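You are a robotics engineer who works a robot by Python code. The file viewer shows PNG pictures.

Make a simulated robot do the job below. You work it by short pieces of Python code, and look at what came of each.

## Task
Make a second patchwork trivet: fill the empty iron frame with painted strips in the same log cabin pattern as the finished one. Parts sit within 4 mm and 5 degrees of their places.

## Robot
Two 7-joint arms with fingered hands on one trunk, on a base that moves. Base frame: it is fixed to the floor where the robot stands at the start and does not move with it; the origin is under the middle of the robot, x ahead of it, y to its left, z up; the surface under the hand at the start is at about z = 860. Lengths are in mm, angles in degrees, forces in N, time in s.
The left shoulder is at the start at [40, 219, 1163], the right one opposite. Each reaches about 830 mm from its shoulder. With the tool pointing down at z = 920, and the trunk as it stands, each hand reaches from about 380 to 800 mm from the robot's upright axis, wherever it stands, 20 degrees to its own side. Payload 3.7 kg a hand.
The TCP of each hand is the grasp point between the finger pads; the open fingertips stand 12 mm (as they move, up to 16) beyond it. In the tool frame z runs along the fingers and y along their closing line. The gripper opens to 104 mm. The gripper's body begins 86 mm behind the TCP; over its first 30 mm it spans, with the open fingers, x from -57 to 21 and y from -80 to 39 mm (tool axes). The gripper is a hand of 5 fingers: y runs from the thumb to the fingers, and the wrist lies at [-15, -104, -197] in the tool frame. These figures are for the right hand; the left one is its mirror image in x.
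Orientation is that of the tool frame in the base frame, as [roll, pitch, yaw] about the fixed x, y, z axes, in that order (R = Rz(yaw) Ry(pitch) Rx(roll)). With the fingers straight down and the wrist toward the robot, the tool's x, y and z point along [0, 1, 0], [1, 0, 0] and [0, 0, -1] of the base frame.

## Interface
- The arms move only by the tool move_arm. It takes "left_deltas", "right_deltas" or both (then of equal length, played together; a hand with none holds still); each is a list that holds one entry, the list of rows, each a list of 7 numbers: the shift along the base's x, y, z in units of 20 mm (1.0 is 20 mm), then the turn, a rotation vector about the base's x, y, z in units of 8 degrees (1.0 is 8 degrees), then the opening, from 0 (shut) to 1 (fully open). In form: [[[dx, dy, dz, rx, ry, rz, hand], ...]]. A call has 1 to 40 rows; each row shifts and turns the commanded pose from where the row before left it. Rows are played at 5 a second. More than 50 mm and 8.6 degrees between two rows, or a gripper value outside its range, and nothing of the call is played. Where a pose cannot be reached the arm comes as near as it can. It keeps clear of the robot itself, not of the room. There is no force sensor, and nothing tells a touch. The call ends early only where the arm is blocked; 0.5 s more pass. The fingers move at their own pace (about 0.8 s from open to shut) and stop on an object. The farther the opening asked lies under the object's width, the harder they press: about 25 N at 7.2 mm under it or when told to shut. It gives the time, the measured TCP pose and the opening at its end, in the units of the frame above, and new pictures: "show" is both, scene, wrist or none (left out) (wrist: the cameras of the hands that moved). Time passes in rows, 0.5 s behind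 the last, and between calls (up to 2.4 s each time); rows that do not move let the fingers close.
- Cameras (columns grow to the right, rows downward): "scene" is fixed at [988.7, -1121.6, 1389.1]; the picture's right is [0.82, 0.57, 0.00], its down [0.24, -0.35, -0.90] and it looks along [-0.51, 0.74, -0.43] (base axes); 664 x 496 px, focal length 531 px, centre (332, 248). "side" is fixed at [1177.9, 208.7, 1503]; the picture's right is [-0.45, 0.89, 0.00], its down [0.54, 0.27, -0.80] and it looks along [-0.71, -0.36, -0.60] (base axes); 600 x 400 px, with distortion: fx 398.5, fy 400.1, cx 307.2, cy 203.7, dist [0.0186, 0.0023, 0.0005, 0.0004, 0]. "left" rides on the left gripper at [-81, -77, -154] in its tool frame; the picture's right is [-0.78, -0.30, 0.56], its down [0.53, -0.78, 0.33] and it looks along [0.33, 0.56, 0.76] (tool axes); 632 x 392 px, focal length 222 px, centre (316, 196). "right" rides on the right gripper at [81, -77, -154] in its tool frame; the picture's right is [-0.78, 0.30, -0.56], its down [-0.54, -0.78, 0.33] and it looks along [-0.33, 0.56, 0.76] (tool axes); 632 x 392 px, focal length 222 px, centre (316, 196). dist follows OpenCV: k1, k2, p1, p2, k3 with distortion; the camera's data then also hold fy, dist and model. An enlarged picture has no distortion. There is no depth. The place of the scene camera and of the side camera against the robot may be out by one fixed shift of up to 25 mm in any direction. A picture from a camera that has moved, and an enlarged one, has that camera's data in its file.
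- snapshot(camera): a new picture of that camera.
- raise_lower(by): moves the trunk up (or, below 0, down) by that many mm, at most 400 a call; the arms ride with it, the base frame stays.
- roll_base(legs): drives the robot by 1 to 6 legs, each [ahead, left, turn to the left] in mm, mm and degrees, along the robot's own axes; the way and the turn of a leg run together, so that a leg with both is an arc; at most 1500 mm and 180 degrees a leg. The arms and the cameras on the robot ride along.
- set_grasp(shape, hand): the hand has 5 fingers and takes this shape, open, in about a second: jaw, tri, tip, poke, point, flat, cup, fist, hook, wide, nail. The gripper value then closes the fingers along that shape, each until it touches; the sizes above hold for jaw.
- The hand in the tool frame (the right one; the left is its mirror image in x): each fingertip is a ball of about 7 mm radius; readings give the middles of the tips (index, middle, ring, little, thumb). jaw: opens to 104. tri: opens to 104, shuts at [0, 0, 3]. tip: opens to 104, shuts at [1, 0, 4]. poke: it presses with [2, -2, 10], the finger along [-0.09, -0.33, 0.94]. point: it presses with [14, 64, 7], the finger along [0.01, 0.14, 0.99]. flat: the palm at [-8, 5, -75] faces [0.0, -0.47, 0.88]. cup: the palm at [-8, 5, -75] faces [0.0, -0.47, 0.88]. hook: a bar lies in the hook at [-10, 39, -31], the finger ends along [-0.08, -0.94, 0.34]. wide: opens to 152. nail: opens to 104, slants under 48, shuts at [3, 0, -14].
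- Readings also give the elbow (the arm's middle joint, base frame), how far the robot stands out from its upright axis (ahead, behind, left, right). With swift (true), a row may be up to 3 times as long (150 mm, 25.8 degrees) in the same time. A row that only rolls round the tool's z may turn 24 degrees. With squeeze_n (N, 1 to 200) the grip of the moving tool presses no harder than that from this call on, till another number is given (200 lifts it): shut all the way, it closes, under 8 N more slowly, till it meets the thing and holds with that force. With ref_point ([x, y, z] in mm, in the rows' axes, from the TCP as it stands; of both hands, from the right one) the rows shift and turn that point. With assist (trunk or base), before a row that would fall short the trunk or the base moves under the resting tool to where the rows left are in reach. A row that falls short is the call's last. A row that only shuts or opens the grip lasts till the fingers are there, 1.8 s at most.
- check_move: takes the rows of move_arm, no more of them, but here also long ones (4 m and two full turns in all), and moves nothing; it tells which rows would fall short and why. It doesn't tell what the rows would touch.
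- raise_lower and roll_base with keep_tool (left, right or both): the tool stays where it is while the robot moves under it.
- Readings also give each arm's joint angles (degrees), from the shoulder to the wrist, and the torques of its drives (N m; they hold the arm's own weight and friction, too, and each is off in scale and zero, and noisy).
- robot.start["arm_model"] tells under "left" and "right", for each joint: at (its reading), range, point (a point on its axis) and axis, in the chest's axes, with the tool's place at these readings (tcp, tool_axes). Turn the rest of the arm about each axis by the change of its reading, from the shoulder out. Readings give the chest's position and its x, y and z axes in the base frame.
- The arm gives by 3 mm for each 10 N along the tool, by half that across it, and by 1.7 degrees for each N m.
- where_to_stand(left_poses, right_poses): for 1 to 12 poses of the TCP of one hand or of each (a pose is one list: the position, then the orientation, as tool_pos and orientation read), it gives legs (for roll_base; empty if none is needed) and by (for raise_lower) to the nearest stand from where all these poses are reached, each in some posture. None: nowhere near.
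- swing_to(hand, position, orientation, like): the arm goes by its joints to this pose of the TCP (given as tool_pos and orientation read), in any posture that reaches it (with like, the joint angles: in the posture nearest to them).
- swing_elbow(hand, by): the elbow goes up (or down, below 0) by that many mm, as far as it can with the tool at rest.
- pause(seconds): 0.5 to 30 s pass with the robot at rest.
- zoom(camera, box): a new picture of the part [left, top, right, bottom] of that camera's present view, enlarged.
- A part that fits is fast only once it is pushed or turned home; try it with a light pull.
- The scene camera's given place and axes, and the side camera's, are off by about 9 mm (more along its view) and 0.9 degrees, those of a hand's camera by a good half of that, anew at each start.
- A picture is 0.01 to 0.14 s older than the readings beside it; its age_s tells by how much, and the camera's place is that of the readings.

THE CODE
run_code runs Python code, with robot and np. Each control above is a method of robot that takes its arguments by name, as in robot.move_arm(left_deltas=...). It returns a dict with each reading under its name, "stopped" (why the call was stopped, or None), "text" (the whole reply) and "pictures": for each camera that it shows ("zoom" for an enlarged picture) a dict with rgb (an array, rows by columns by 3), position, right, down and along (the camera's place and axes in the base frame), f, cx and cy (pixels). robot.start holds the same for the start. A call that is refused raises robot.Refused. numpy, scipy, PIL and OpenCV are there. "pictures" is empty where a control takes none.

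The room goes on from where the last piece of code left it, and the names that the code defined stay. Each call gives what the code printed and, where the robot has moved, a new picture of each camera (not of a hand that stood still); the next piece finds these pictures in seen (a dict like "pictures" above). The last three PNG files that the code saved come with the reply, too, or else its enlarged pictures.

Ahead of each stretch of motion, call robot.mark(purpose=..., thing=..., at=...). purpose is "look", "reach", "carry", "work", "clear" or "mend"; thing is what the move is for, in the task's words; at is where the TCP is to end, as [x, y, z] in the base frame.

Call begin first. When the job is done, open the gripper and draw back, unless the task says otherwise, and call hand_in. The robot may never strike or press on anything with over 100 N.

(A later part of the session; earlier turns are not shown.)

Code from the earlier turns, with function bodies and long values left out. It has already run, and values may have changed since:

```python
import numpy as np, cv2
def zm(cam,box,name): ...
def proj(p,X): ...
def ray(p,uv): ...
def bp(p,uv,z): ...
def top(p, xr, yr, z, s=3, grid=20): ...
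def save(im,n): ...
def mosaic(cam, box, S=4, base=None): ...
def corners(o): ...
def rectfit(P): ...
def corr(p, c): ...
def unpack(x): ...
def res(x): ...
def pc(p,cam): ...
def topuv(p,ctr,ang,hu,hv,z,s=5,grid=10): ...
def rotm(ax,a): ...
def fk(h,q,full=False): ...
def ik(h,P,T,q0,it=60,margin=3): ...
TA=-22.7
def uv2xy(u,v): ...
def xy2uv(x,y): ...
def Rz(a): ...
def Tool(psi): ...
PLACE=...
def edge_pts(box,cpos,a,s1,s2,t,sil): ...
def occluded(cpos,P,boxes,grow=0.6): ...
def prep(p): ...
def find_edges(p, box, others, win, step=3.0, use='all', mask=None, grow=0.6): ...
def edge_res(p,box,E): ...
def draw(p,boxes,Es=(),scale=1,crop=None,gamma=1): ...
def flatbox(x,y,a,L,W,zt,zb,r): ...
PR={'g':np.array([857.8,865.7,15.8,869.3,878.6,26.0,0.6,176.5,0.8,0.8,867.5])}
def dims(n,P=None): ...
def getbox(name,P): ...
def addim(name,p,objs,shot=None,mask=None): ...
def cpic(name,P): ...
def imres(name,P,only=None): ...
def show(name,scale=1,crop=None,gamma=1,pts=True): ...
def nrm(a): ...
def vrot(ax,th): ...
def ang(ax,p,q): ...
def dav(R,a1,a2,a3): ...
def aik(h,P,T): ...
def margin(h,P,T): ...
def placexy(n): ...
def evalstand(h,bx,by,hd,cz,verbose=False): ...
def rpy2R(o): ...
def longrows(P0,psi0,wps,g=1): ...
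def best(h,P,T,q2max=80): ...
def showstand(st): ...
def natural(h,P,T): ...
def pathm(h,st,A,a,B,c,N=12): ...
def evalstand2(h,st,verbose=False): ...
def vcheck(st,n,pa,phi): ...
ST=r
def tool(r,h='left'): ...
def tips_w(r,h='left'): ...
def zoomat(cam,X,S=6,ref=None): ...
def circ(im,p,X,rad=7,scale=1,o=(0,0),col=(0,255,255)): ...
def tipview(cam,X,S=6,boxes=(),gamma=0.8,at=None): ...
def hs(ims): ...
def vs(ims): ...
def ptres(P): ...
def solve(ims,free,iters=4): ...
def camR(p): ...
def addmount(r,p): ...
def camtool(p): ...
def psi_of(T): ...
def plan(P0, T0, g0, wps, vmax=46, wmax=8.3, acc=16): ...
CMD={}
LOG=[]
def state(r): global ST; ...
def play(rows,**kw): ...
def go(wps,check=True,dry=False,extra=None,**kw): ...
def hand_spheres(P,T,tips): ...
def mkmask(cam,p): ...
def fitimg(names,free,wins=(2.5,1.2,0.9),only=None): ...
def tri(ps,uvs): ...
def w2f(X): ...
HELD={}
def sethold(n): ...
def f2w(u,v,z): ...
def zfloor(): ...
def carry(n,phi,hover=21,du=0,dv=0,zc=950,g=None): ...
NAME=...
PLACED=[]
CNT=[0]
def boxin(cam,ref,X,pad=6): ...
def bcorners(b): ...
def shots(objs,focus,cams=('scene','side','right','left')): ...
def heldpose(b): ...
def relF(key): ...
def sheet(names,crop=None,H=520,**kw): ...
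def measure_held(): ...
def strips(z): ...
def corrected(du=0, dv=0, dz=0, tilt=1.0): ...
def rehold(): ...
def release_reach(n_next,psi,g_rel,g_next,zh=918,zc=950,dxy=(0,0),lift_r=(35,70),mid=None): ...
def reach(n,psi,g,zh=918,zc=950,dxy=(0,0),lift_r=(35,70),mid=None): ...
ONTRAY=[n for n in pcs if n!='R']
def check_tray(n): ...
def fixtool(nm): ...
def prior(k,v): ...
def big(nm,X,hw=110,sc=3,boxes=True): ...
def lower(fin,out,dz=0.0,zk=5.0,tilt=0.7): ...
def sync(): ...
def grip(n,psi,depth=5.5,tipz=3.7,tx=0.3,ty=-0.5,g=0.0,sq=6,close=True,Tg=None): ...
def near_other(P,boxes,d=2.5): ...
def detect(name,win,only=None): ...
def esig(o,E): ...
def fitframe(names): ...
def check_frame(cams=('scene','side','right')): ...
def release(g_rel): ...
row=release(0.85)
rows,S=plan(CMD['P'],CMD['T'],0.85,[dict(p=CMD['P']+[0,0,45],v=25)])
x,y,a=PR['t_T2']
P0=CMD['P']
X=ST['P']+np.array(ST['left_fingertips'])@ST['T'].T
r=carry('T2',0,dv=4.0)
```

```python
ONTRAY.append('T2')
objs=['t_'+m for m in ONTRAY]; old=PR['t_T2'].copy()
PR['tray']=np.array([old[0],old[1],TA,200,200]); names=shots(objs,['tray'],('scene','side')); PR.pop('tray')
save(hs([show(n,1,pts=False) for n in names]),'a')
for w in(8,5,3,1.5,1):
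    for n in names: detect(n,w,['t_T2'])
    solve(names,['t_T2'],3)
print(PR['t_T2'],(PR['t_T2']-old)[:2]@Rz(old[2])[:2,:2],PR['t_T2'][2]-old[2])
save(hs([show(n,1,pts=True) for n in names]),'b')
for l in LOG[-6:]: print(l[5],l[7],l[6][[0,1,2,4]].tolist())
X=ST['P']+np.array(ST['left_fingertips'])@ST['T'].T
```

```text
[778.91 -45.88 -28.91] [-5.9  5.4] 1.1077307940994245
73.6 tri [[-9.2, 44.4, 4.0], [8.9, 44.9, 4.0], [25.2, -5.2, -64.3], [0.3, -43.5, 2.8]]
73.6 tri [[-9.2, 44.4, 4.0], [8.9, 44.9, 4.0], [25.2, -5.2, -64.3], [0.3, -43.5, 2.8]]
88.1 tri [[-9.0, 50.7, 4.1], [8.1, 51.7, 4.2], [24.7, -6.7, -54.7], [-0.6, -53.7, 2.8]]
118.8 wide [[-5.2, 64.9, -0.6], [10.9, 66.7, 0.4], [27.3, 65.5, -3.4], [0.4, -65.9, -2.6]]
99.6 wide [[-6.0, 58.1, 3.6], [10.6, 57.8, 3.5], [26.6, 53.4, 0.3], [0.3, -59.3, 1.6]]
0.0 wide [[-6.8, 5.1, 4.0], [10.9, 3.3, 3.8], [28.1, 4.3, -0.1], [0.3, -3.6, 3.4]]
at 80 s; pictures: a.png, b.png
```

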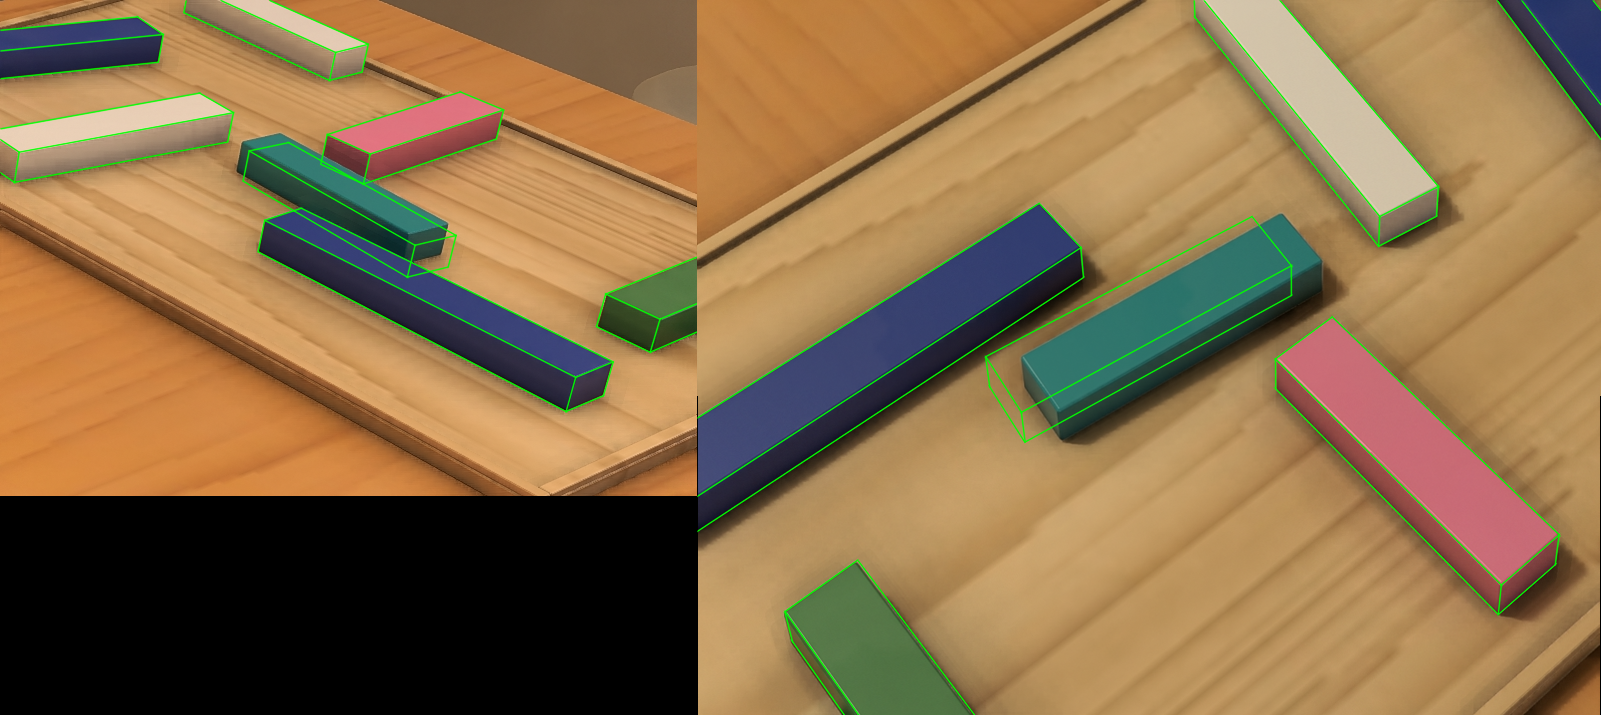

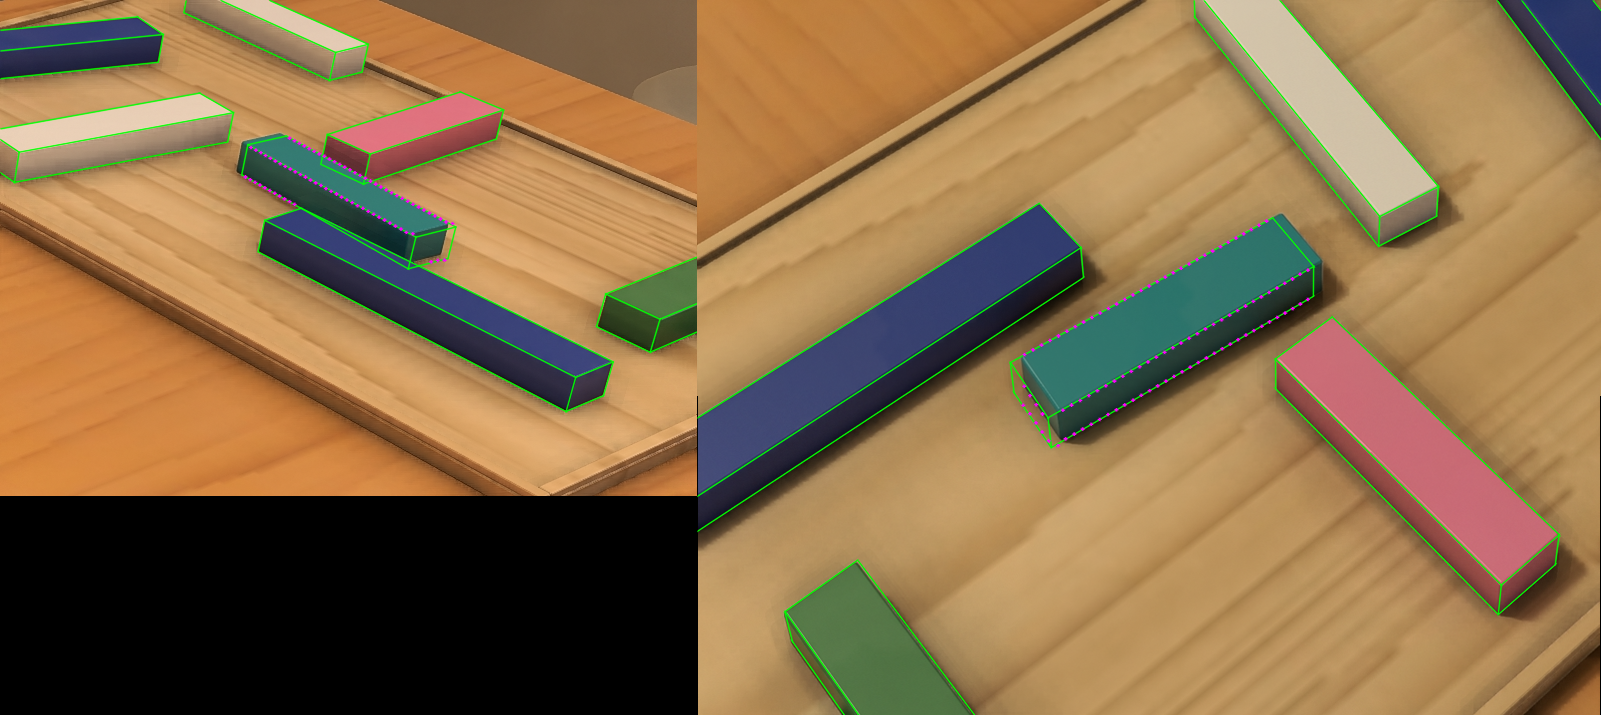

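```python
PR['t_T2'][:2]+=Rz(PR['t_T2'][2])[:2,0]*-3.5
for w in(3,1.5,1):
    for n in names: detect(n,w,['t_T2'])
    solve(names,['t_T2'],3)
print(PR['t_T2']); save(hs([show(n,1,pts=True) for n in names]),'b')
def seqcheck(seq):
    wps=[]
    for n,pa,phi in seq:
        A=PR['t_'+n][:2]; B=placexy(n); c=PR['F'][2]+phi
        wps+=[(np.r_[A,945],pa),(np.r_[A,882],pa),(np.r_[A,945],pa),(np.r_[B,945],c),(np.r_[B,882],c),(np.r_[B,945],c)]
    rows=longrows(CMD['P'],psi_of(CMD['T']),wps)
    return len(rows),robot.check_move(left_deltas=[rows])['text'].split('\n')[0]
print(seqcheck([('B2',66.8,90),('T2',61,90)]))
for s in[('W1',64,0),('W1',-116,0),('W2',-31.5,-90),('W2',-31.5,90),('B1',-38.5,0)]: print(s,seqcheck([('T2',61,90),s]))
```

```text
[775.61 -44.12 -28.95]
(13, 'every row is in reach')
('W1', 64, 0) (14, 'every row is in reach')
('W1', -116, 0) (17, 'left hand would fall short: row 11, 12, 13 (row 11: the arm is stretched; short by 14.0 mm and 3.0 degrees; another posture of the arm reaches the last pose; with assist the robot looks for a place from which the rows are in reach)')
('W2', -31.5, -90) (15, 'every row is in reach')
('W2', -31.5, 90) (15, 'left hand would fall short: row 13, 14, 15 (row 13: joint 2, 6 at its end (1 is at the shoulder); short by 46.0 mm and 7.0 degrees; no clear posture reaches the last pose from here; it does with the base 0.0 mm ahead and -100.0 to the left; it does with the tool turned by [-28.0, 11.0, 0.0] degrees about the base axes; with assist the robot looks for a place from which the rows are in reach)')
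('B1', -38.5, 0) (14, 'left hand would fall short: row 9, 10, 12, 13, 14 (row 9: joint 4 at its end (1 is at the shoulder); short by 278.0 mm and 49.0 degrees; another posture of the arm reaches the last pose; with assist the robot looks for a place from which the rows are in reach)')
at 80 s; pictures: scene, side, b.png
```

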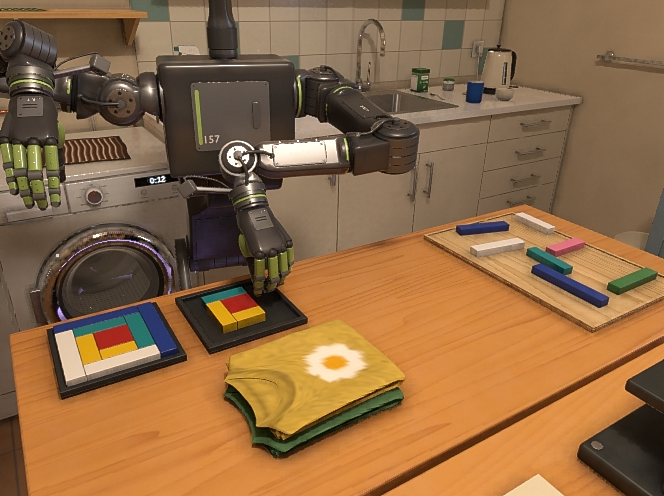

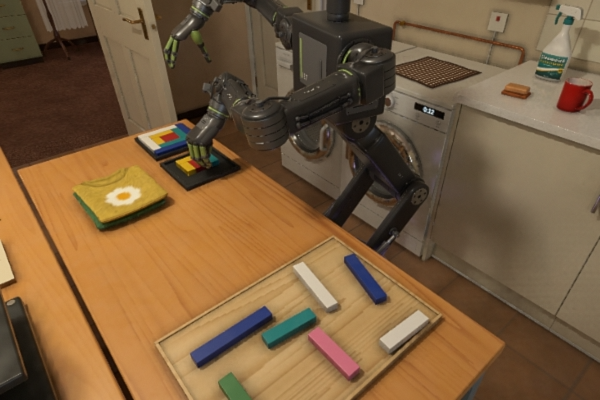

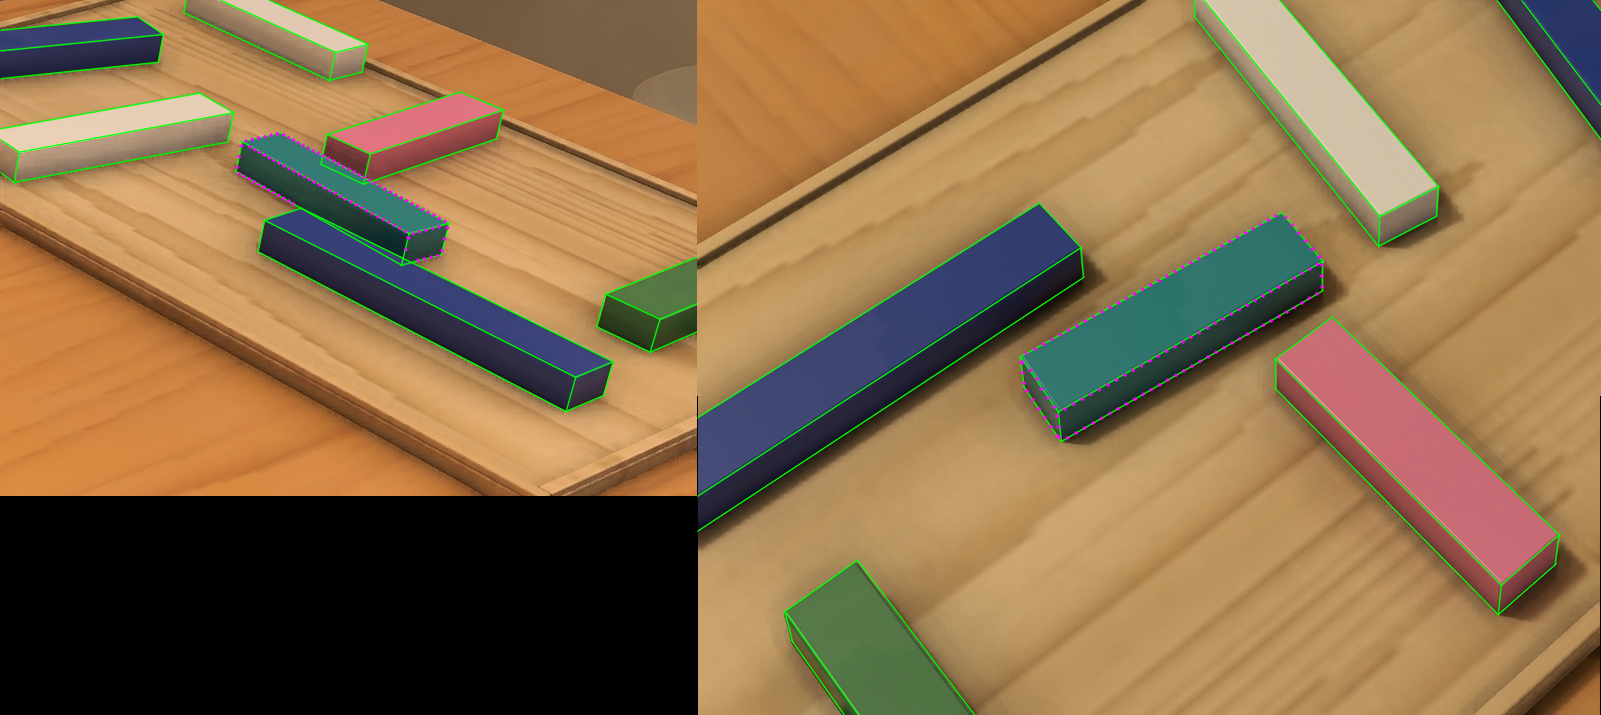

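```python
robot.mark(purpose='reach',thing=NAME['B2'],at=[*PR['t_B2'][:2].round().tolist(),886])
r=robot.set_grasp(shape='tri',hand='left'); CMD['g']=1.0
r=reach('B2',PR['t_B2'][2]+90,0.365,zh=912,zc=945)
NM=check_tray('B2')
X=ST['P']+np.array(ST['left_fingertips'])@ST['T'].T
save(hs([tipview('scene',X[[0,1,4]],boxes=[getbox('t_B2',PR)]),tipview('side',X[[0,1,4]],boxes=[getbox('t_B2',PR)])]),'b')
```

```text
18 rows
t 85.4 stopped None | TCP [ 835.67 -127.18  912.74] psi 66.89 | err [ 0.91 -0.7   0.74] [-0.47  0.12  0.14] | read [-1.27  0.48  0.46] gap 38.4
  q [85.4, 47.1, -93.6, 47.2, 56.9, -91.8, 105.0] elbow [532.4, -59.7, 1146.3] chest z 1166.6
  tips [[-9.2, 25.7, 3.2], [8.2, 26.8, 4.3], [25.2, -6.4, -54.8], [36.8, -7.9, -62.4], [0.3, -26.7, 3.3]]
fit 0.59 pts 269 moved [-0.16  0.19 -0.04] shot [ 0.05  0.2   0.1  -0.14 -0.   -0.14]
TCP fitted [ 835.23 -127.58  912.45] err [ 0.46 -1.11  0.45] [-0.54  0.12  0.32]
at 85 s; pictures: scene, left, side, a.png, b.png
```

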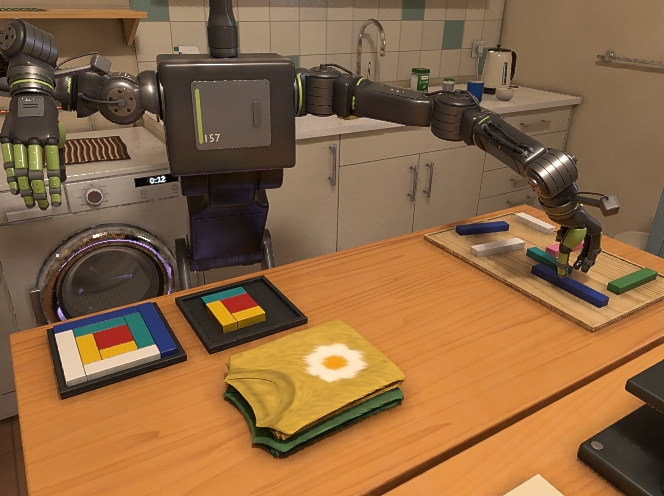

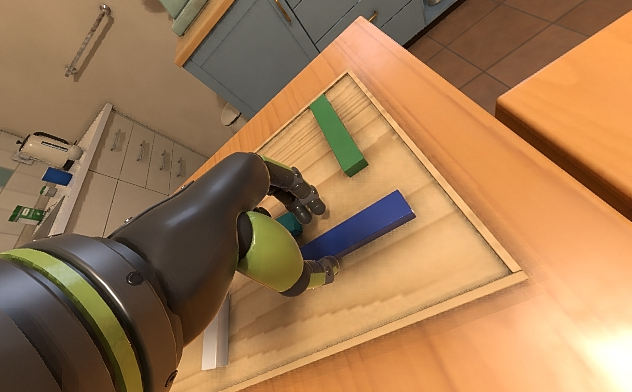

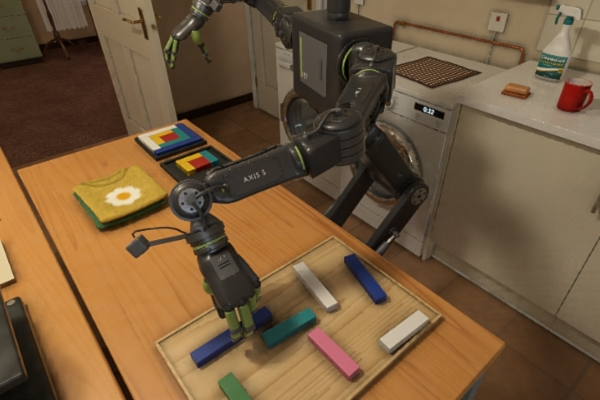

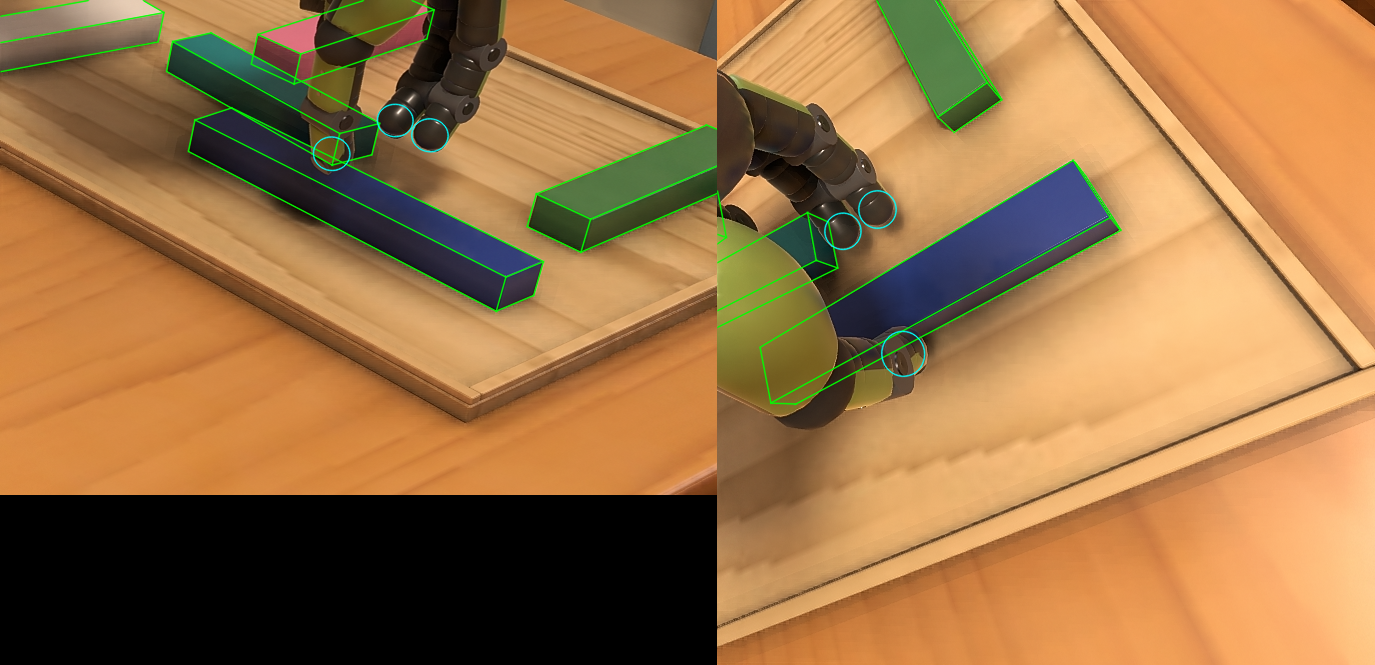

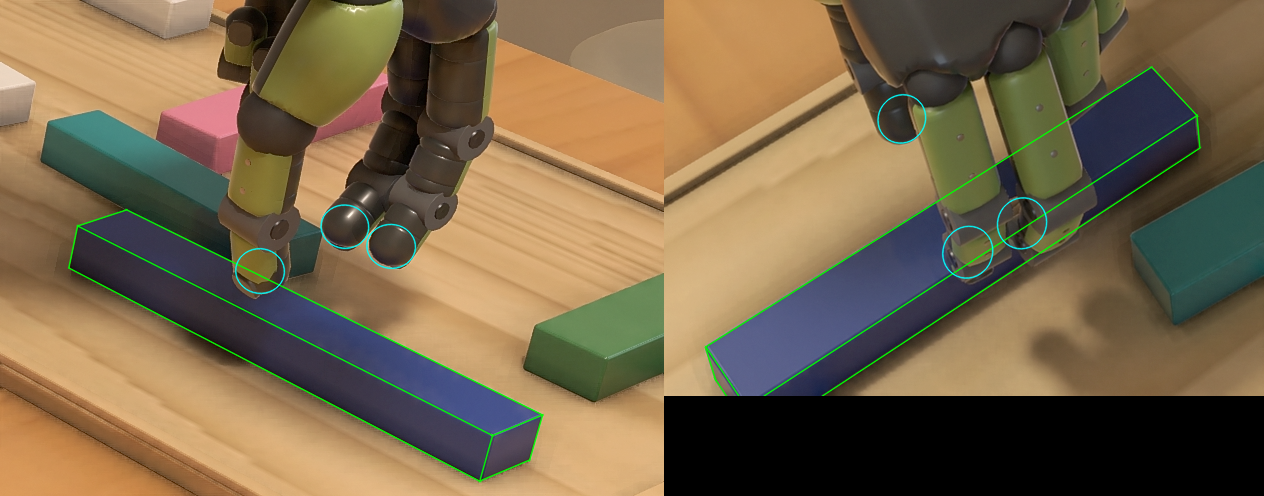

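```python
def Rx(a): return rotm([1,0,0],np.radians(a))
def carry(n,phi,hover=21,du=0,dv=0,zc=948,mid=None,lift=True):
    Tn=Tool(PR['F'][2]+phi); u,v,a=PLACE[n]; pt=PR['g'][5]
    Rp=min((Rz(PR['F'][2]+a+k*180) for k in(0,1)),key=lambda R:np.abs(R@HELD['R'].T-Tn).sum()); Tg=Rp@HELD['R'].T
    cw=f2w(u*pt+du,v*pt+dv,zfloor()+PR['g'][2]/2+hover); tgt=cw-Tg@HELD['c']; P0=CMD['P']
    robot.mark(purpose='carry',thing=NAME[n],at=(tgt-[0,0,hover]).round().tolist())
    return go([dict(p=[P0[0],P0[1],zc],r=(40,70),v=25)]+(mid or [])+[dict(p=[tgt[0],tgt[1],zc],T=Tg,r=(90,35)),dict(p=tgt,v=25)])
def liftcheck(n,h=18):
    robot.mark(purpose='carry',thing=NAME[n],at=[*placexy(n).round().tolist(),885])
    go([dict(p=CMD['P']+[0,0,h],v=9)])
    key=f'h_{n}#{CNT[0]+1}'; PR[key]=heldpose((CMD['P']+CMD['T']@HELD['c'],CMD['T']@HELD['R'])); p0=PR[key].copy()
    objs=[key]+['t_'+m for m in ONTRAY if m!=n]; PR['tray']=np.array([*p0[:2],TA,190,190]); names=shots(objs,['tray'],('scene','side','left')); PR.pop('tray')
    sh=['shot_'+names[-1]]
    for m in names: detect(m,2.5)
    m,sd=fitimg(names,sh+[key],wins=(3,1.5,1.0)); print('fit',round(m,2),'pose-pred',PR[key]-p0,'sd',sd[key]); fixtool(names[-1])
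    c,R,_,_=getbox(key,PR); X=ST['P']+np.array(ST['left_fingertips'])@ST['T'].T; print('tips in piece frame (z from top)',((X-c)@R-[0,0,PR['g'][2]/2])[[0,1,4]])
    HELD['key']=key; save(sheet(names),'a'); return names
a=PR['t_B2'][2]+90
grip('B2',a,depth=2.9,tipz=3.4,tx=0,ty=-0.3,sq=10,Tg=Tool(a)@Rx(-2))
if 17<ST['left_finger_gap']<27: NM=liftcheck('B2')
```

```text
5 rows
t 87.8 stopped None | TCP [ 834.57 -125.6   886.82] psi 66.61 | err [-0.11  0.51  0.54] [ 0.24 -0.25 -0.11] | read [-0.77  0.9  -0.12] gap 22.4
  q [82.3, 46.0, -94.3, 46.9, 54.8, -89.9, 107.5] elbow [532.9, -63.0, 1132.0] chest z 1166.6
  tips [[-8.9, 17.2, 3.4], [7.6, 16.7, 4.0], [24.0, -6.5, -57.6], [37.0, -7.6, -64.0], [-0.2, -20.0, 2.9]]
in hand [ 0.   -0.49  8.8 ]
3 rows
t 88.9 stopped None | TCP [ 835.04 -126.09  904.51] psi 66.67 | err [0.36 0.03 0.23] [ 0.22 -0.22 -0.05] | read [-1.14  0.39  0.09] gap 22.1
  q [84.1, 46.9, -93.8, 48.5, 54.4, -92.1, 106.8] elbow [533.0, -58.8, 1140.5] chest z 1166.6
  tips [[-9.5, 17.0, 3.9], [9.4, 16.1, 4.0], [25.5, -6.2, -63.2], [37.2, -5.6, -70.3], [0.6, -19.4, 2.9]]
fit 0.61 pose-pred [ 0.06  0.17  0.2   0.83  0.62 -0.54] sd [0.05 0.06 0.06 0.07 0.36 0.06]
TCP fitted [ 834.21 -126.23  904.91] err [-0.47 -0.11  0.63] [ 0.26 -0.14  0.1 ]
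tips in piece frame (z from top) [[  9.4   16.81  -2.54]
 [ -9.51  16.16  -2.5 ]
 [ -1.17 -19.47  -2.51]]
at 89 s; pictures: scene, left, side, a.png
```

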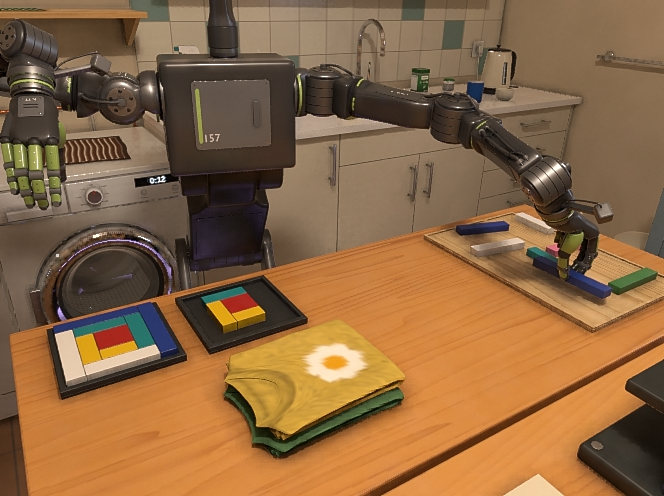

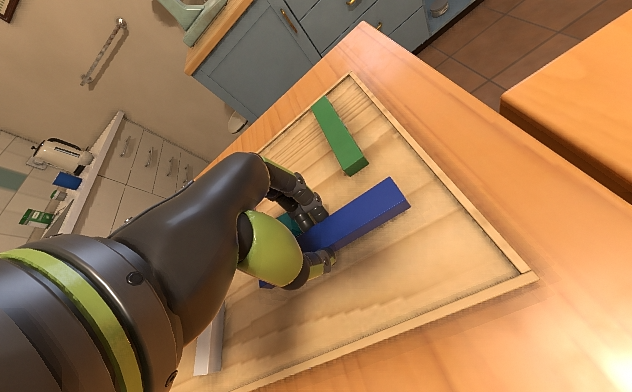

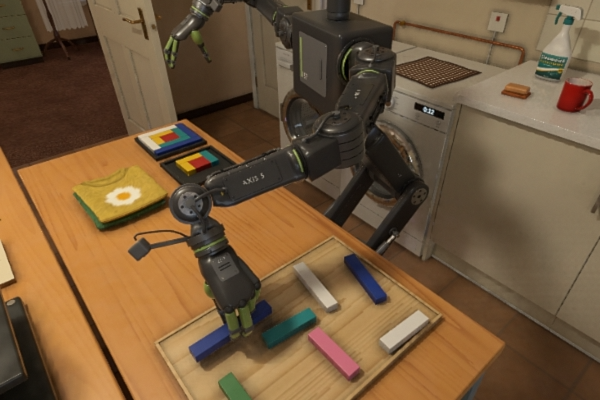

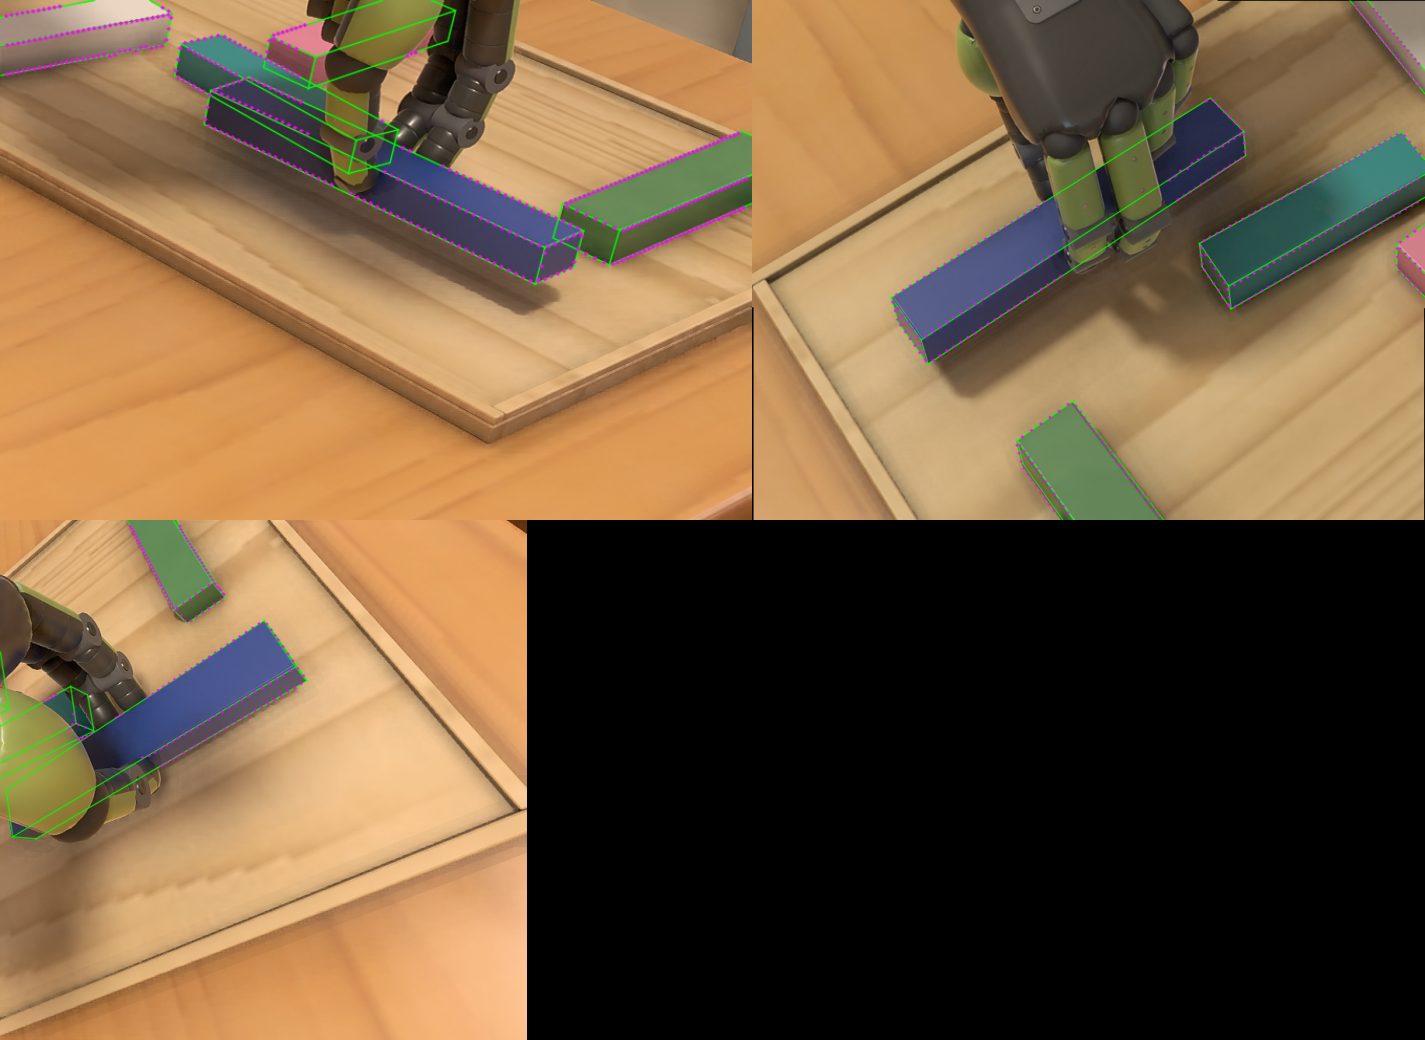

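```python
rehold(); sync(); ONTRAY.remove('B2')
r=carry('B2',90,hover=14,zc=942); print(ST['left_finger_gap']); NM=measure_held()
```

```text
17 rows
t 93.2 stopped None | TCP [ 412.19 -506.5   897.44] psi 66.52 | err [-0.85  0.42 -0.49] [ 0.21  0.08 -0.22] | read [ 2.01  0.5  -0.14] gap 22.0
  q [104.2, -12.6, -126.2, 69.6, 115.8, -99.0, 172.7] elbow [411.2, -344.4, 1228.5] chest z 1162.7
  tips [[-9.5, 17.0, 3.9], [9.4, 16.1, 4.0], [25.2, -5.2, -64.9], [37.2, -5.6, -70.3], [0.6, -19.4, 2.9]]
22.0
fit 0.33 pose-pred [ 1.65 -1.72  0.91  0.17 -1.07  0.1 ] sd [0.07 0.07 0.08 0.07 0.36 0.07]
{'shot_right21': array([-0.42,  0.43, -0.29,  0.06, -0.14,  0.06]), 'shot_left21': array([ 0.54, -0.67, -1.02,  0.03,  0.2 , -0.01])}
rel. to its place (u,v,z,yaw,tilt u,tilt v): [ 1.21 -0.87 14.42 -0.05 -0.91  0.25]
at 93 s; pictures: scene, left, side, a.png
```

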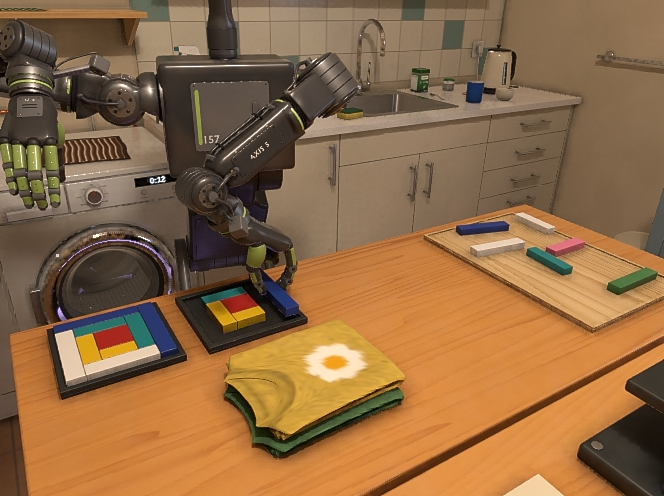

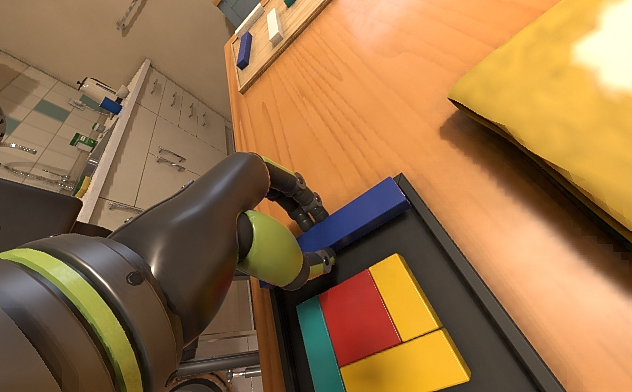

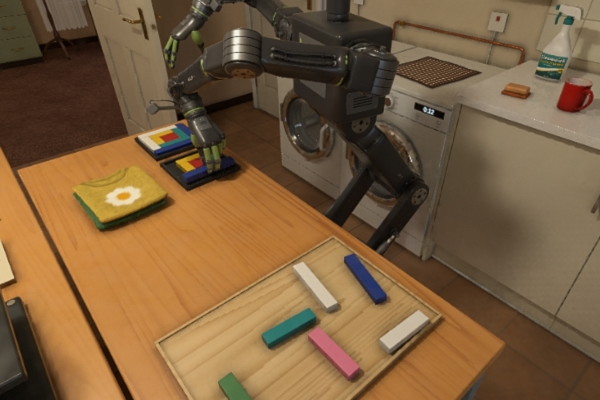

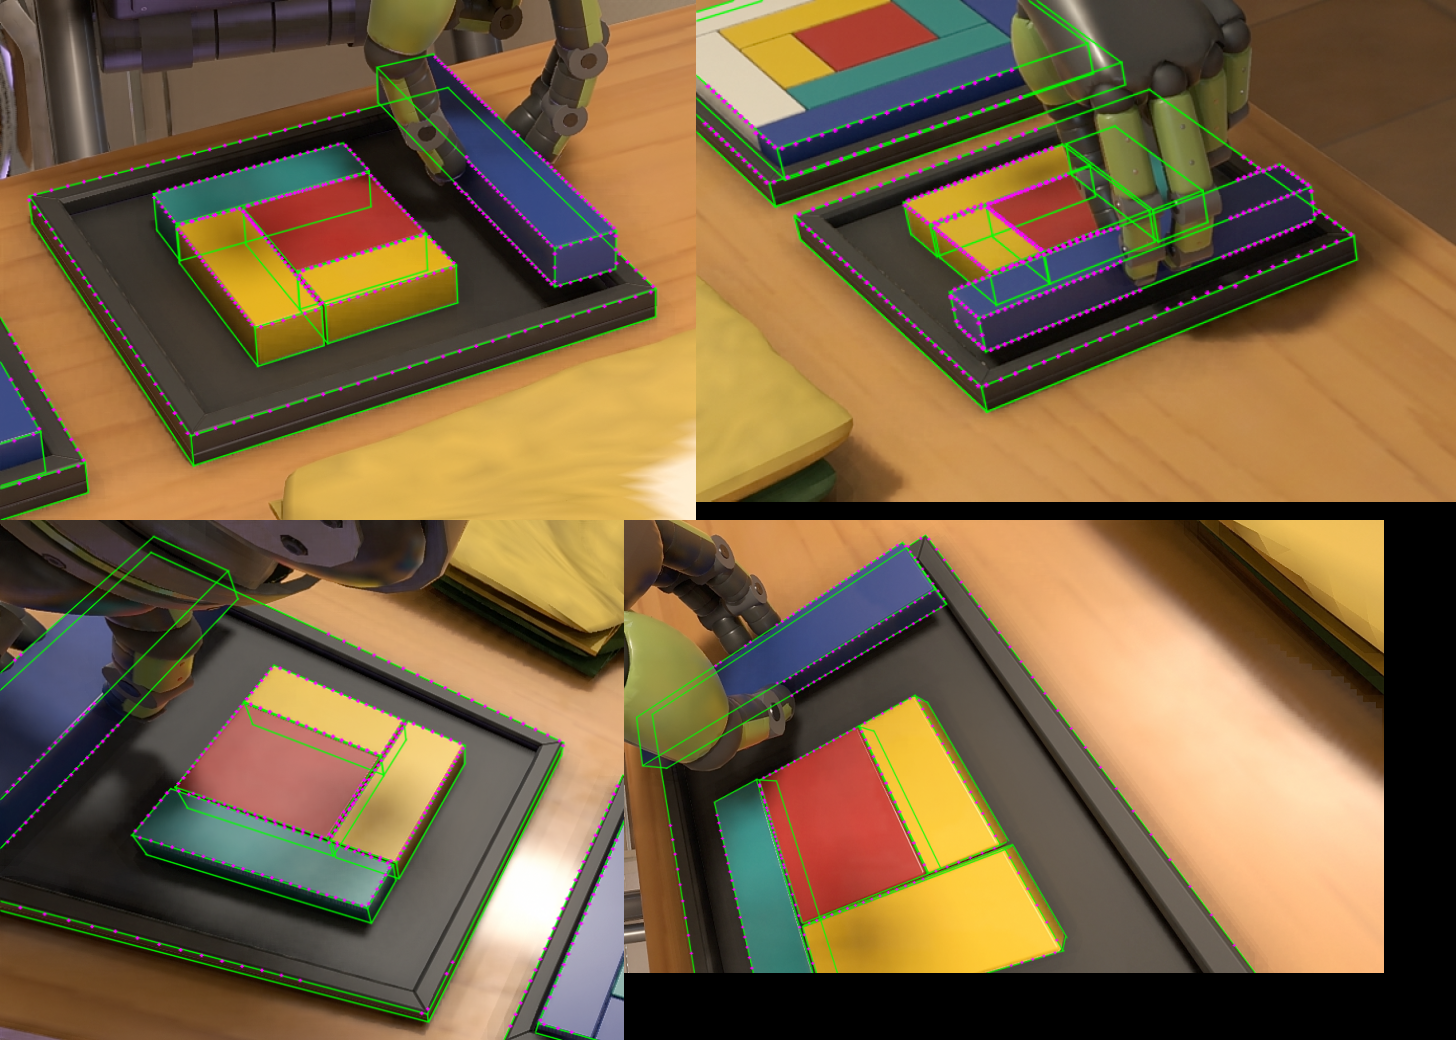

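```python
rehold()
P1,T=corrected(0,-0.8,10.5,0.7); P2,_=corrected(0,-0.8,3.5,0.7); P3,_=corrected(0,0.8,0.3,0.7)
robot.mark(purpose='carry',thing=NAME['B2'],at=P3.round().tolist())
r=go([dict(p=P1,T=T,r=1.0,v=2.5),dict(p=P2,r=1.5,v=3),dict(p=P3,v=2)])
NM=measure_held()
```

```text
7 rows
t 95.1 stopped None | TCP [ 412.43 -504.81  884.18] psi 66.48 | err [-0.07  0.18  0.37] [-0.06  0.06 -0.32] | read [0.17 0.41 0.22] gap 20.4
  q [103.8, -14.0, -129.2, 69.4, 117.1, -96.6, 172.8] elbow [408.3, -352.6, 1223.1] chest z 1163.3
  tips [[-8.5, 16.3, 3.3], [9.4, 16.1, 4.0], [24.8, -4.1, -66.5], [37.2, -5.6, -70.3], [-0.7, -20.3, 3.4]]
fit 0.34 pose-pred [-1.29  0.3  -0.18  0.13  0.88  0.93] sd [0.08 0.08 0.09 0.08 0.39 0.08]
{'shot_right22': array([-0.41,  0.36, -0.25,  0.03, -0.16,  0.08]), 'shot_left22': array([ 0.54, -0.37,  0.16, -0.  ,  0.02, -0.04])}
rel. to its place (u,v,z,yaw,tilt u,tilt v): [-0.48  0.62  0.99  0.03  0.36  0.88]
at 95 s; pictures: scene, left, side, a.png
```

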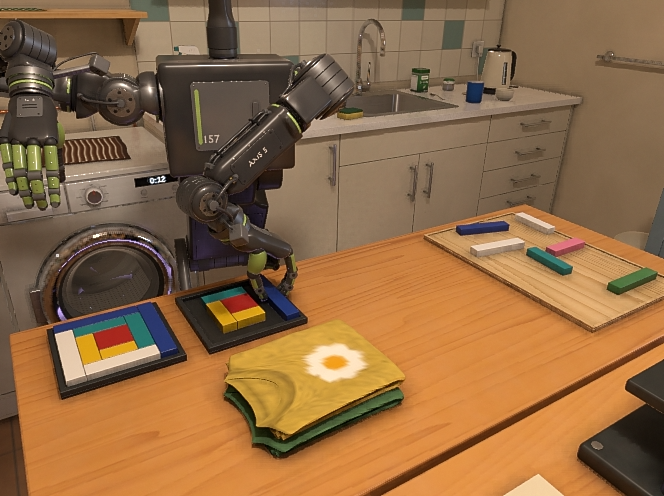

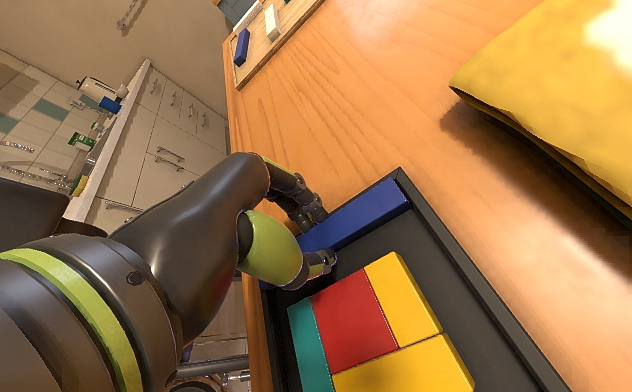

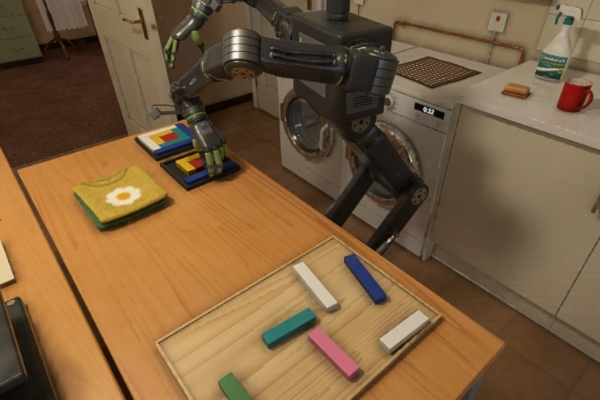

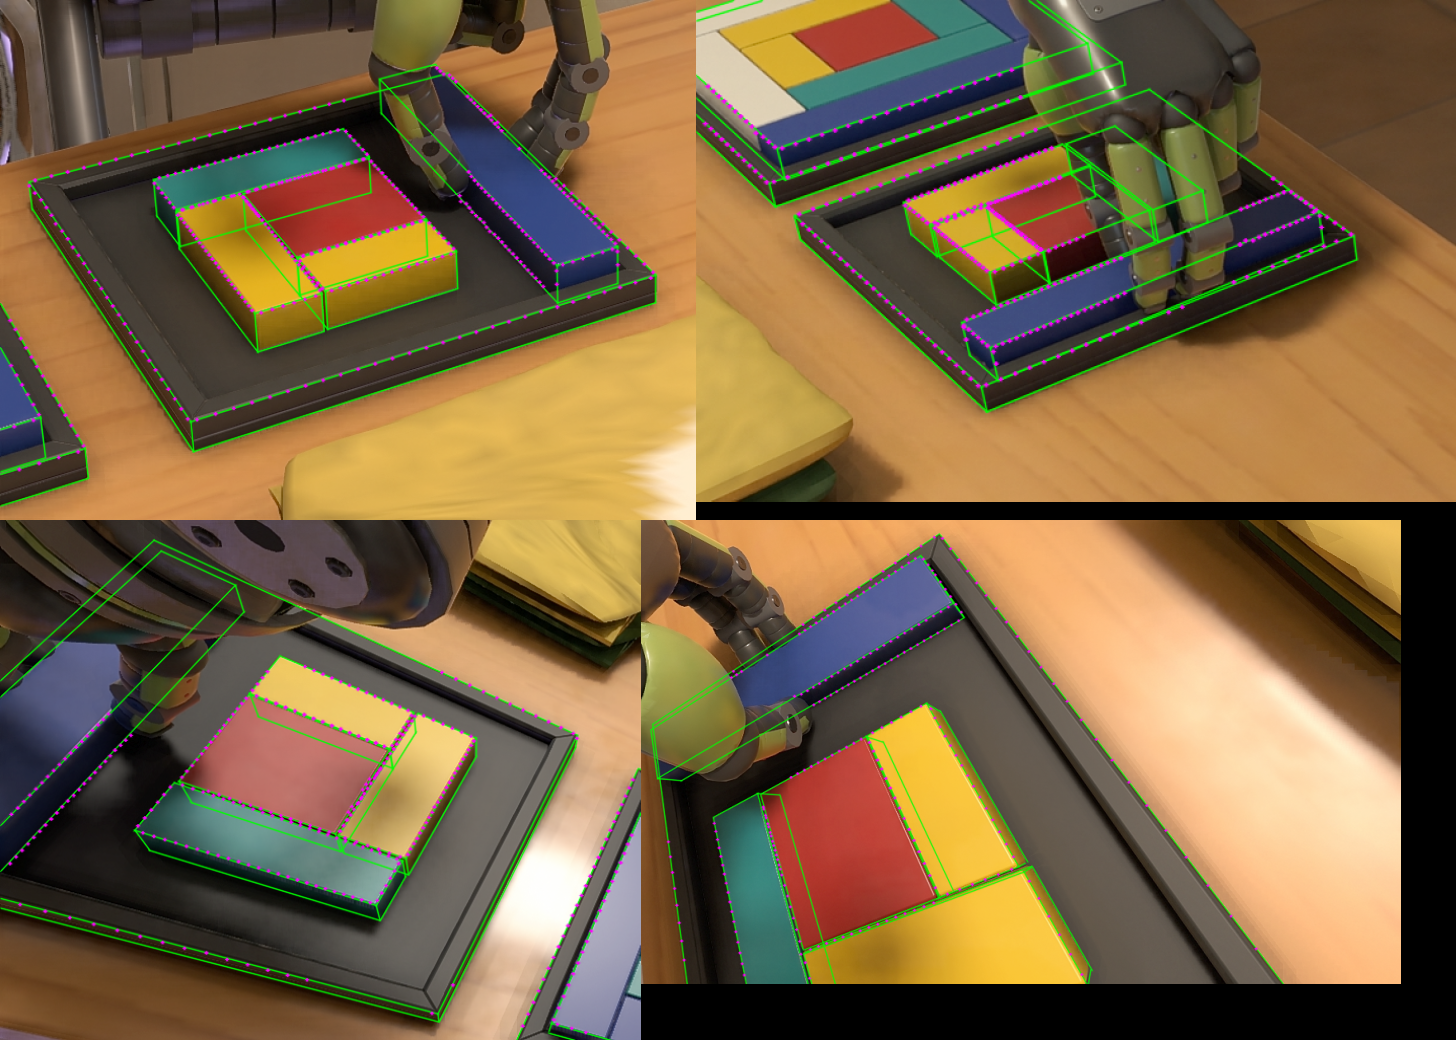

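```python
a=PR['t_T2'][2]
r=release_reach('T2',a+90,0.30,0.345,zh=912,zc=942,dxy=Rz(a)[:2,0]*2)
NM=check_tray('T2'); NF=check_frame()
```

```text
t 96.1 stopped None | TCP [ 412.66 -503.1   883.56] psi 66.49 | err [ 0.16  1.89 -0.26] [ 0.12  0.06 -0.31] | read [-0.86  0.8   0.54] gap 30.3
  q [103.8, -14.0, -129.2, 69.5, 117.1, -96.6, 172.9] elbow [403.1, -350.1, 1224.5] chest z 1163.3
  tips [[-8.7, 20.7, 3.8], [9.1, 20.8, 3.8], [24.8, -4.1, -66.5], [37.2, -5.6, -70.3], [0.0, -24.8, 3.1]]
18 rows
t 100.8 stopped None | TCP [775.42 -43.58 911.12] psi 60.67 | err [-1.94  1.5  -0.88] [ 0.1   0.23 -0.38] | read [ 2.48 -0.22 -0.02] gap 35.4
  q [105.2, 68.2, -121.8, 78.8, 63.5, -85.7, 110.9] elbow [493.1, 57.1, 1185.5] chest z 1162.1
  tips [[-9.2, 24.7, 4.1], [9.2, 25.2, 4.5], [24.5, -6.6, -55.2], [36.8, -8.5, -62.2], [0.0, -24.8, 3.1]]
fit 0.52 pts 193 moved [ 0.    0.01 -0.1 ] shot [ 0.46 -0.94  0.45  0.07  0.13  0.17]
TCP fitted [776.81 -43.29 910.69] err [-0.55  1.8  -1.31] [ 0.02  0.24 -0.59]
frame moved [-0.   -0.01  0.03]
   R [0.57 0.07 0.69]
   Y1 [-0.24  0.57  0.67]
   Y2 [0.69 0.1  0.37]
   T1 [0.45 0.54 0.24]
   B2 [-0.33  0.71  0.01]
at 101 s; pictures: scene, left, side, a.png, b.png
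```

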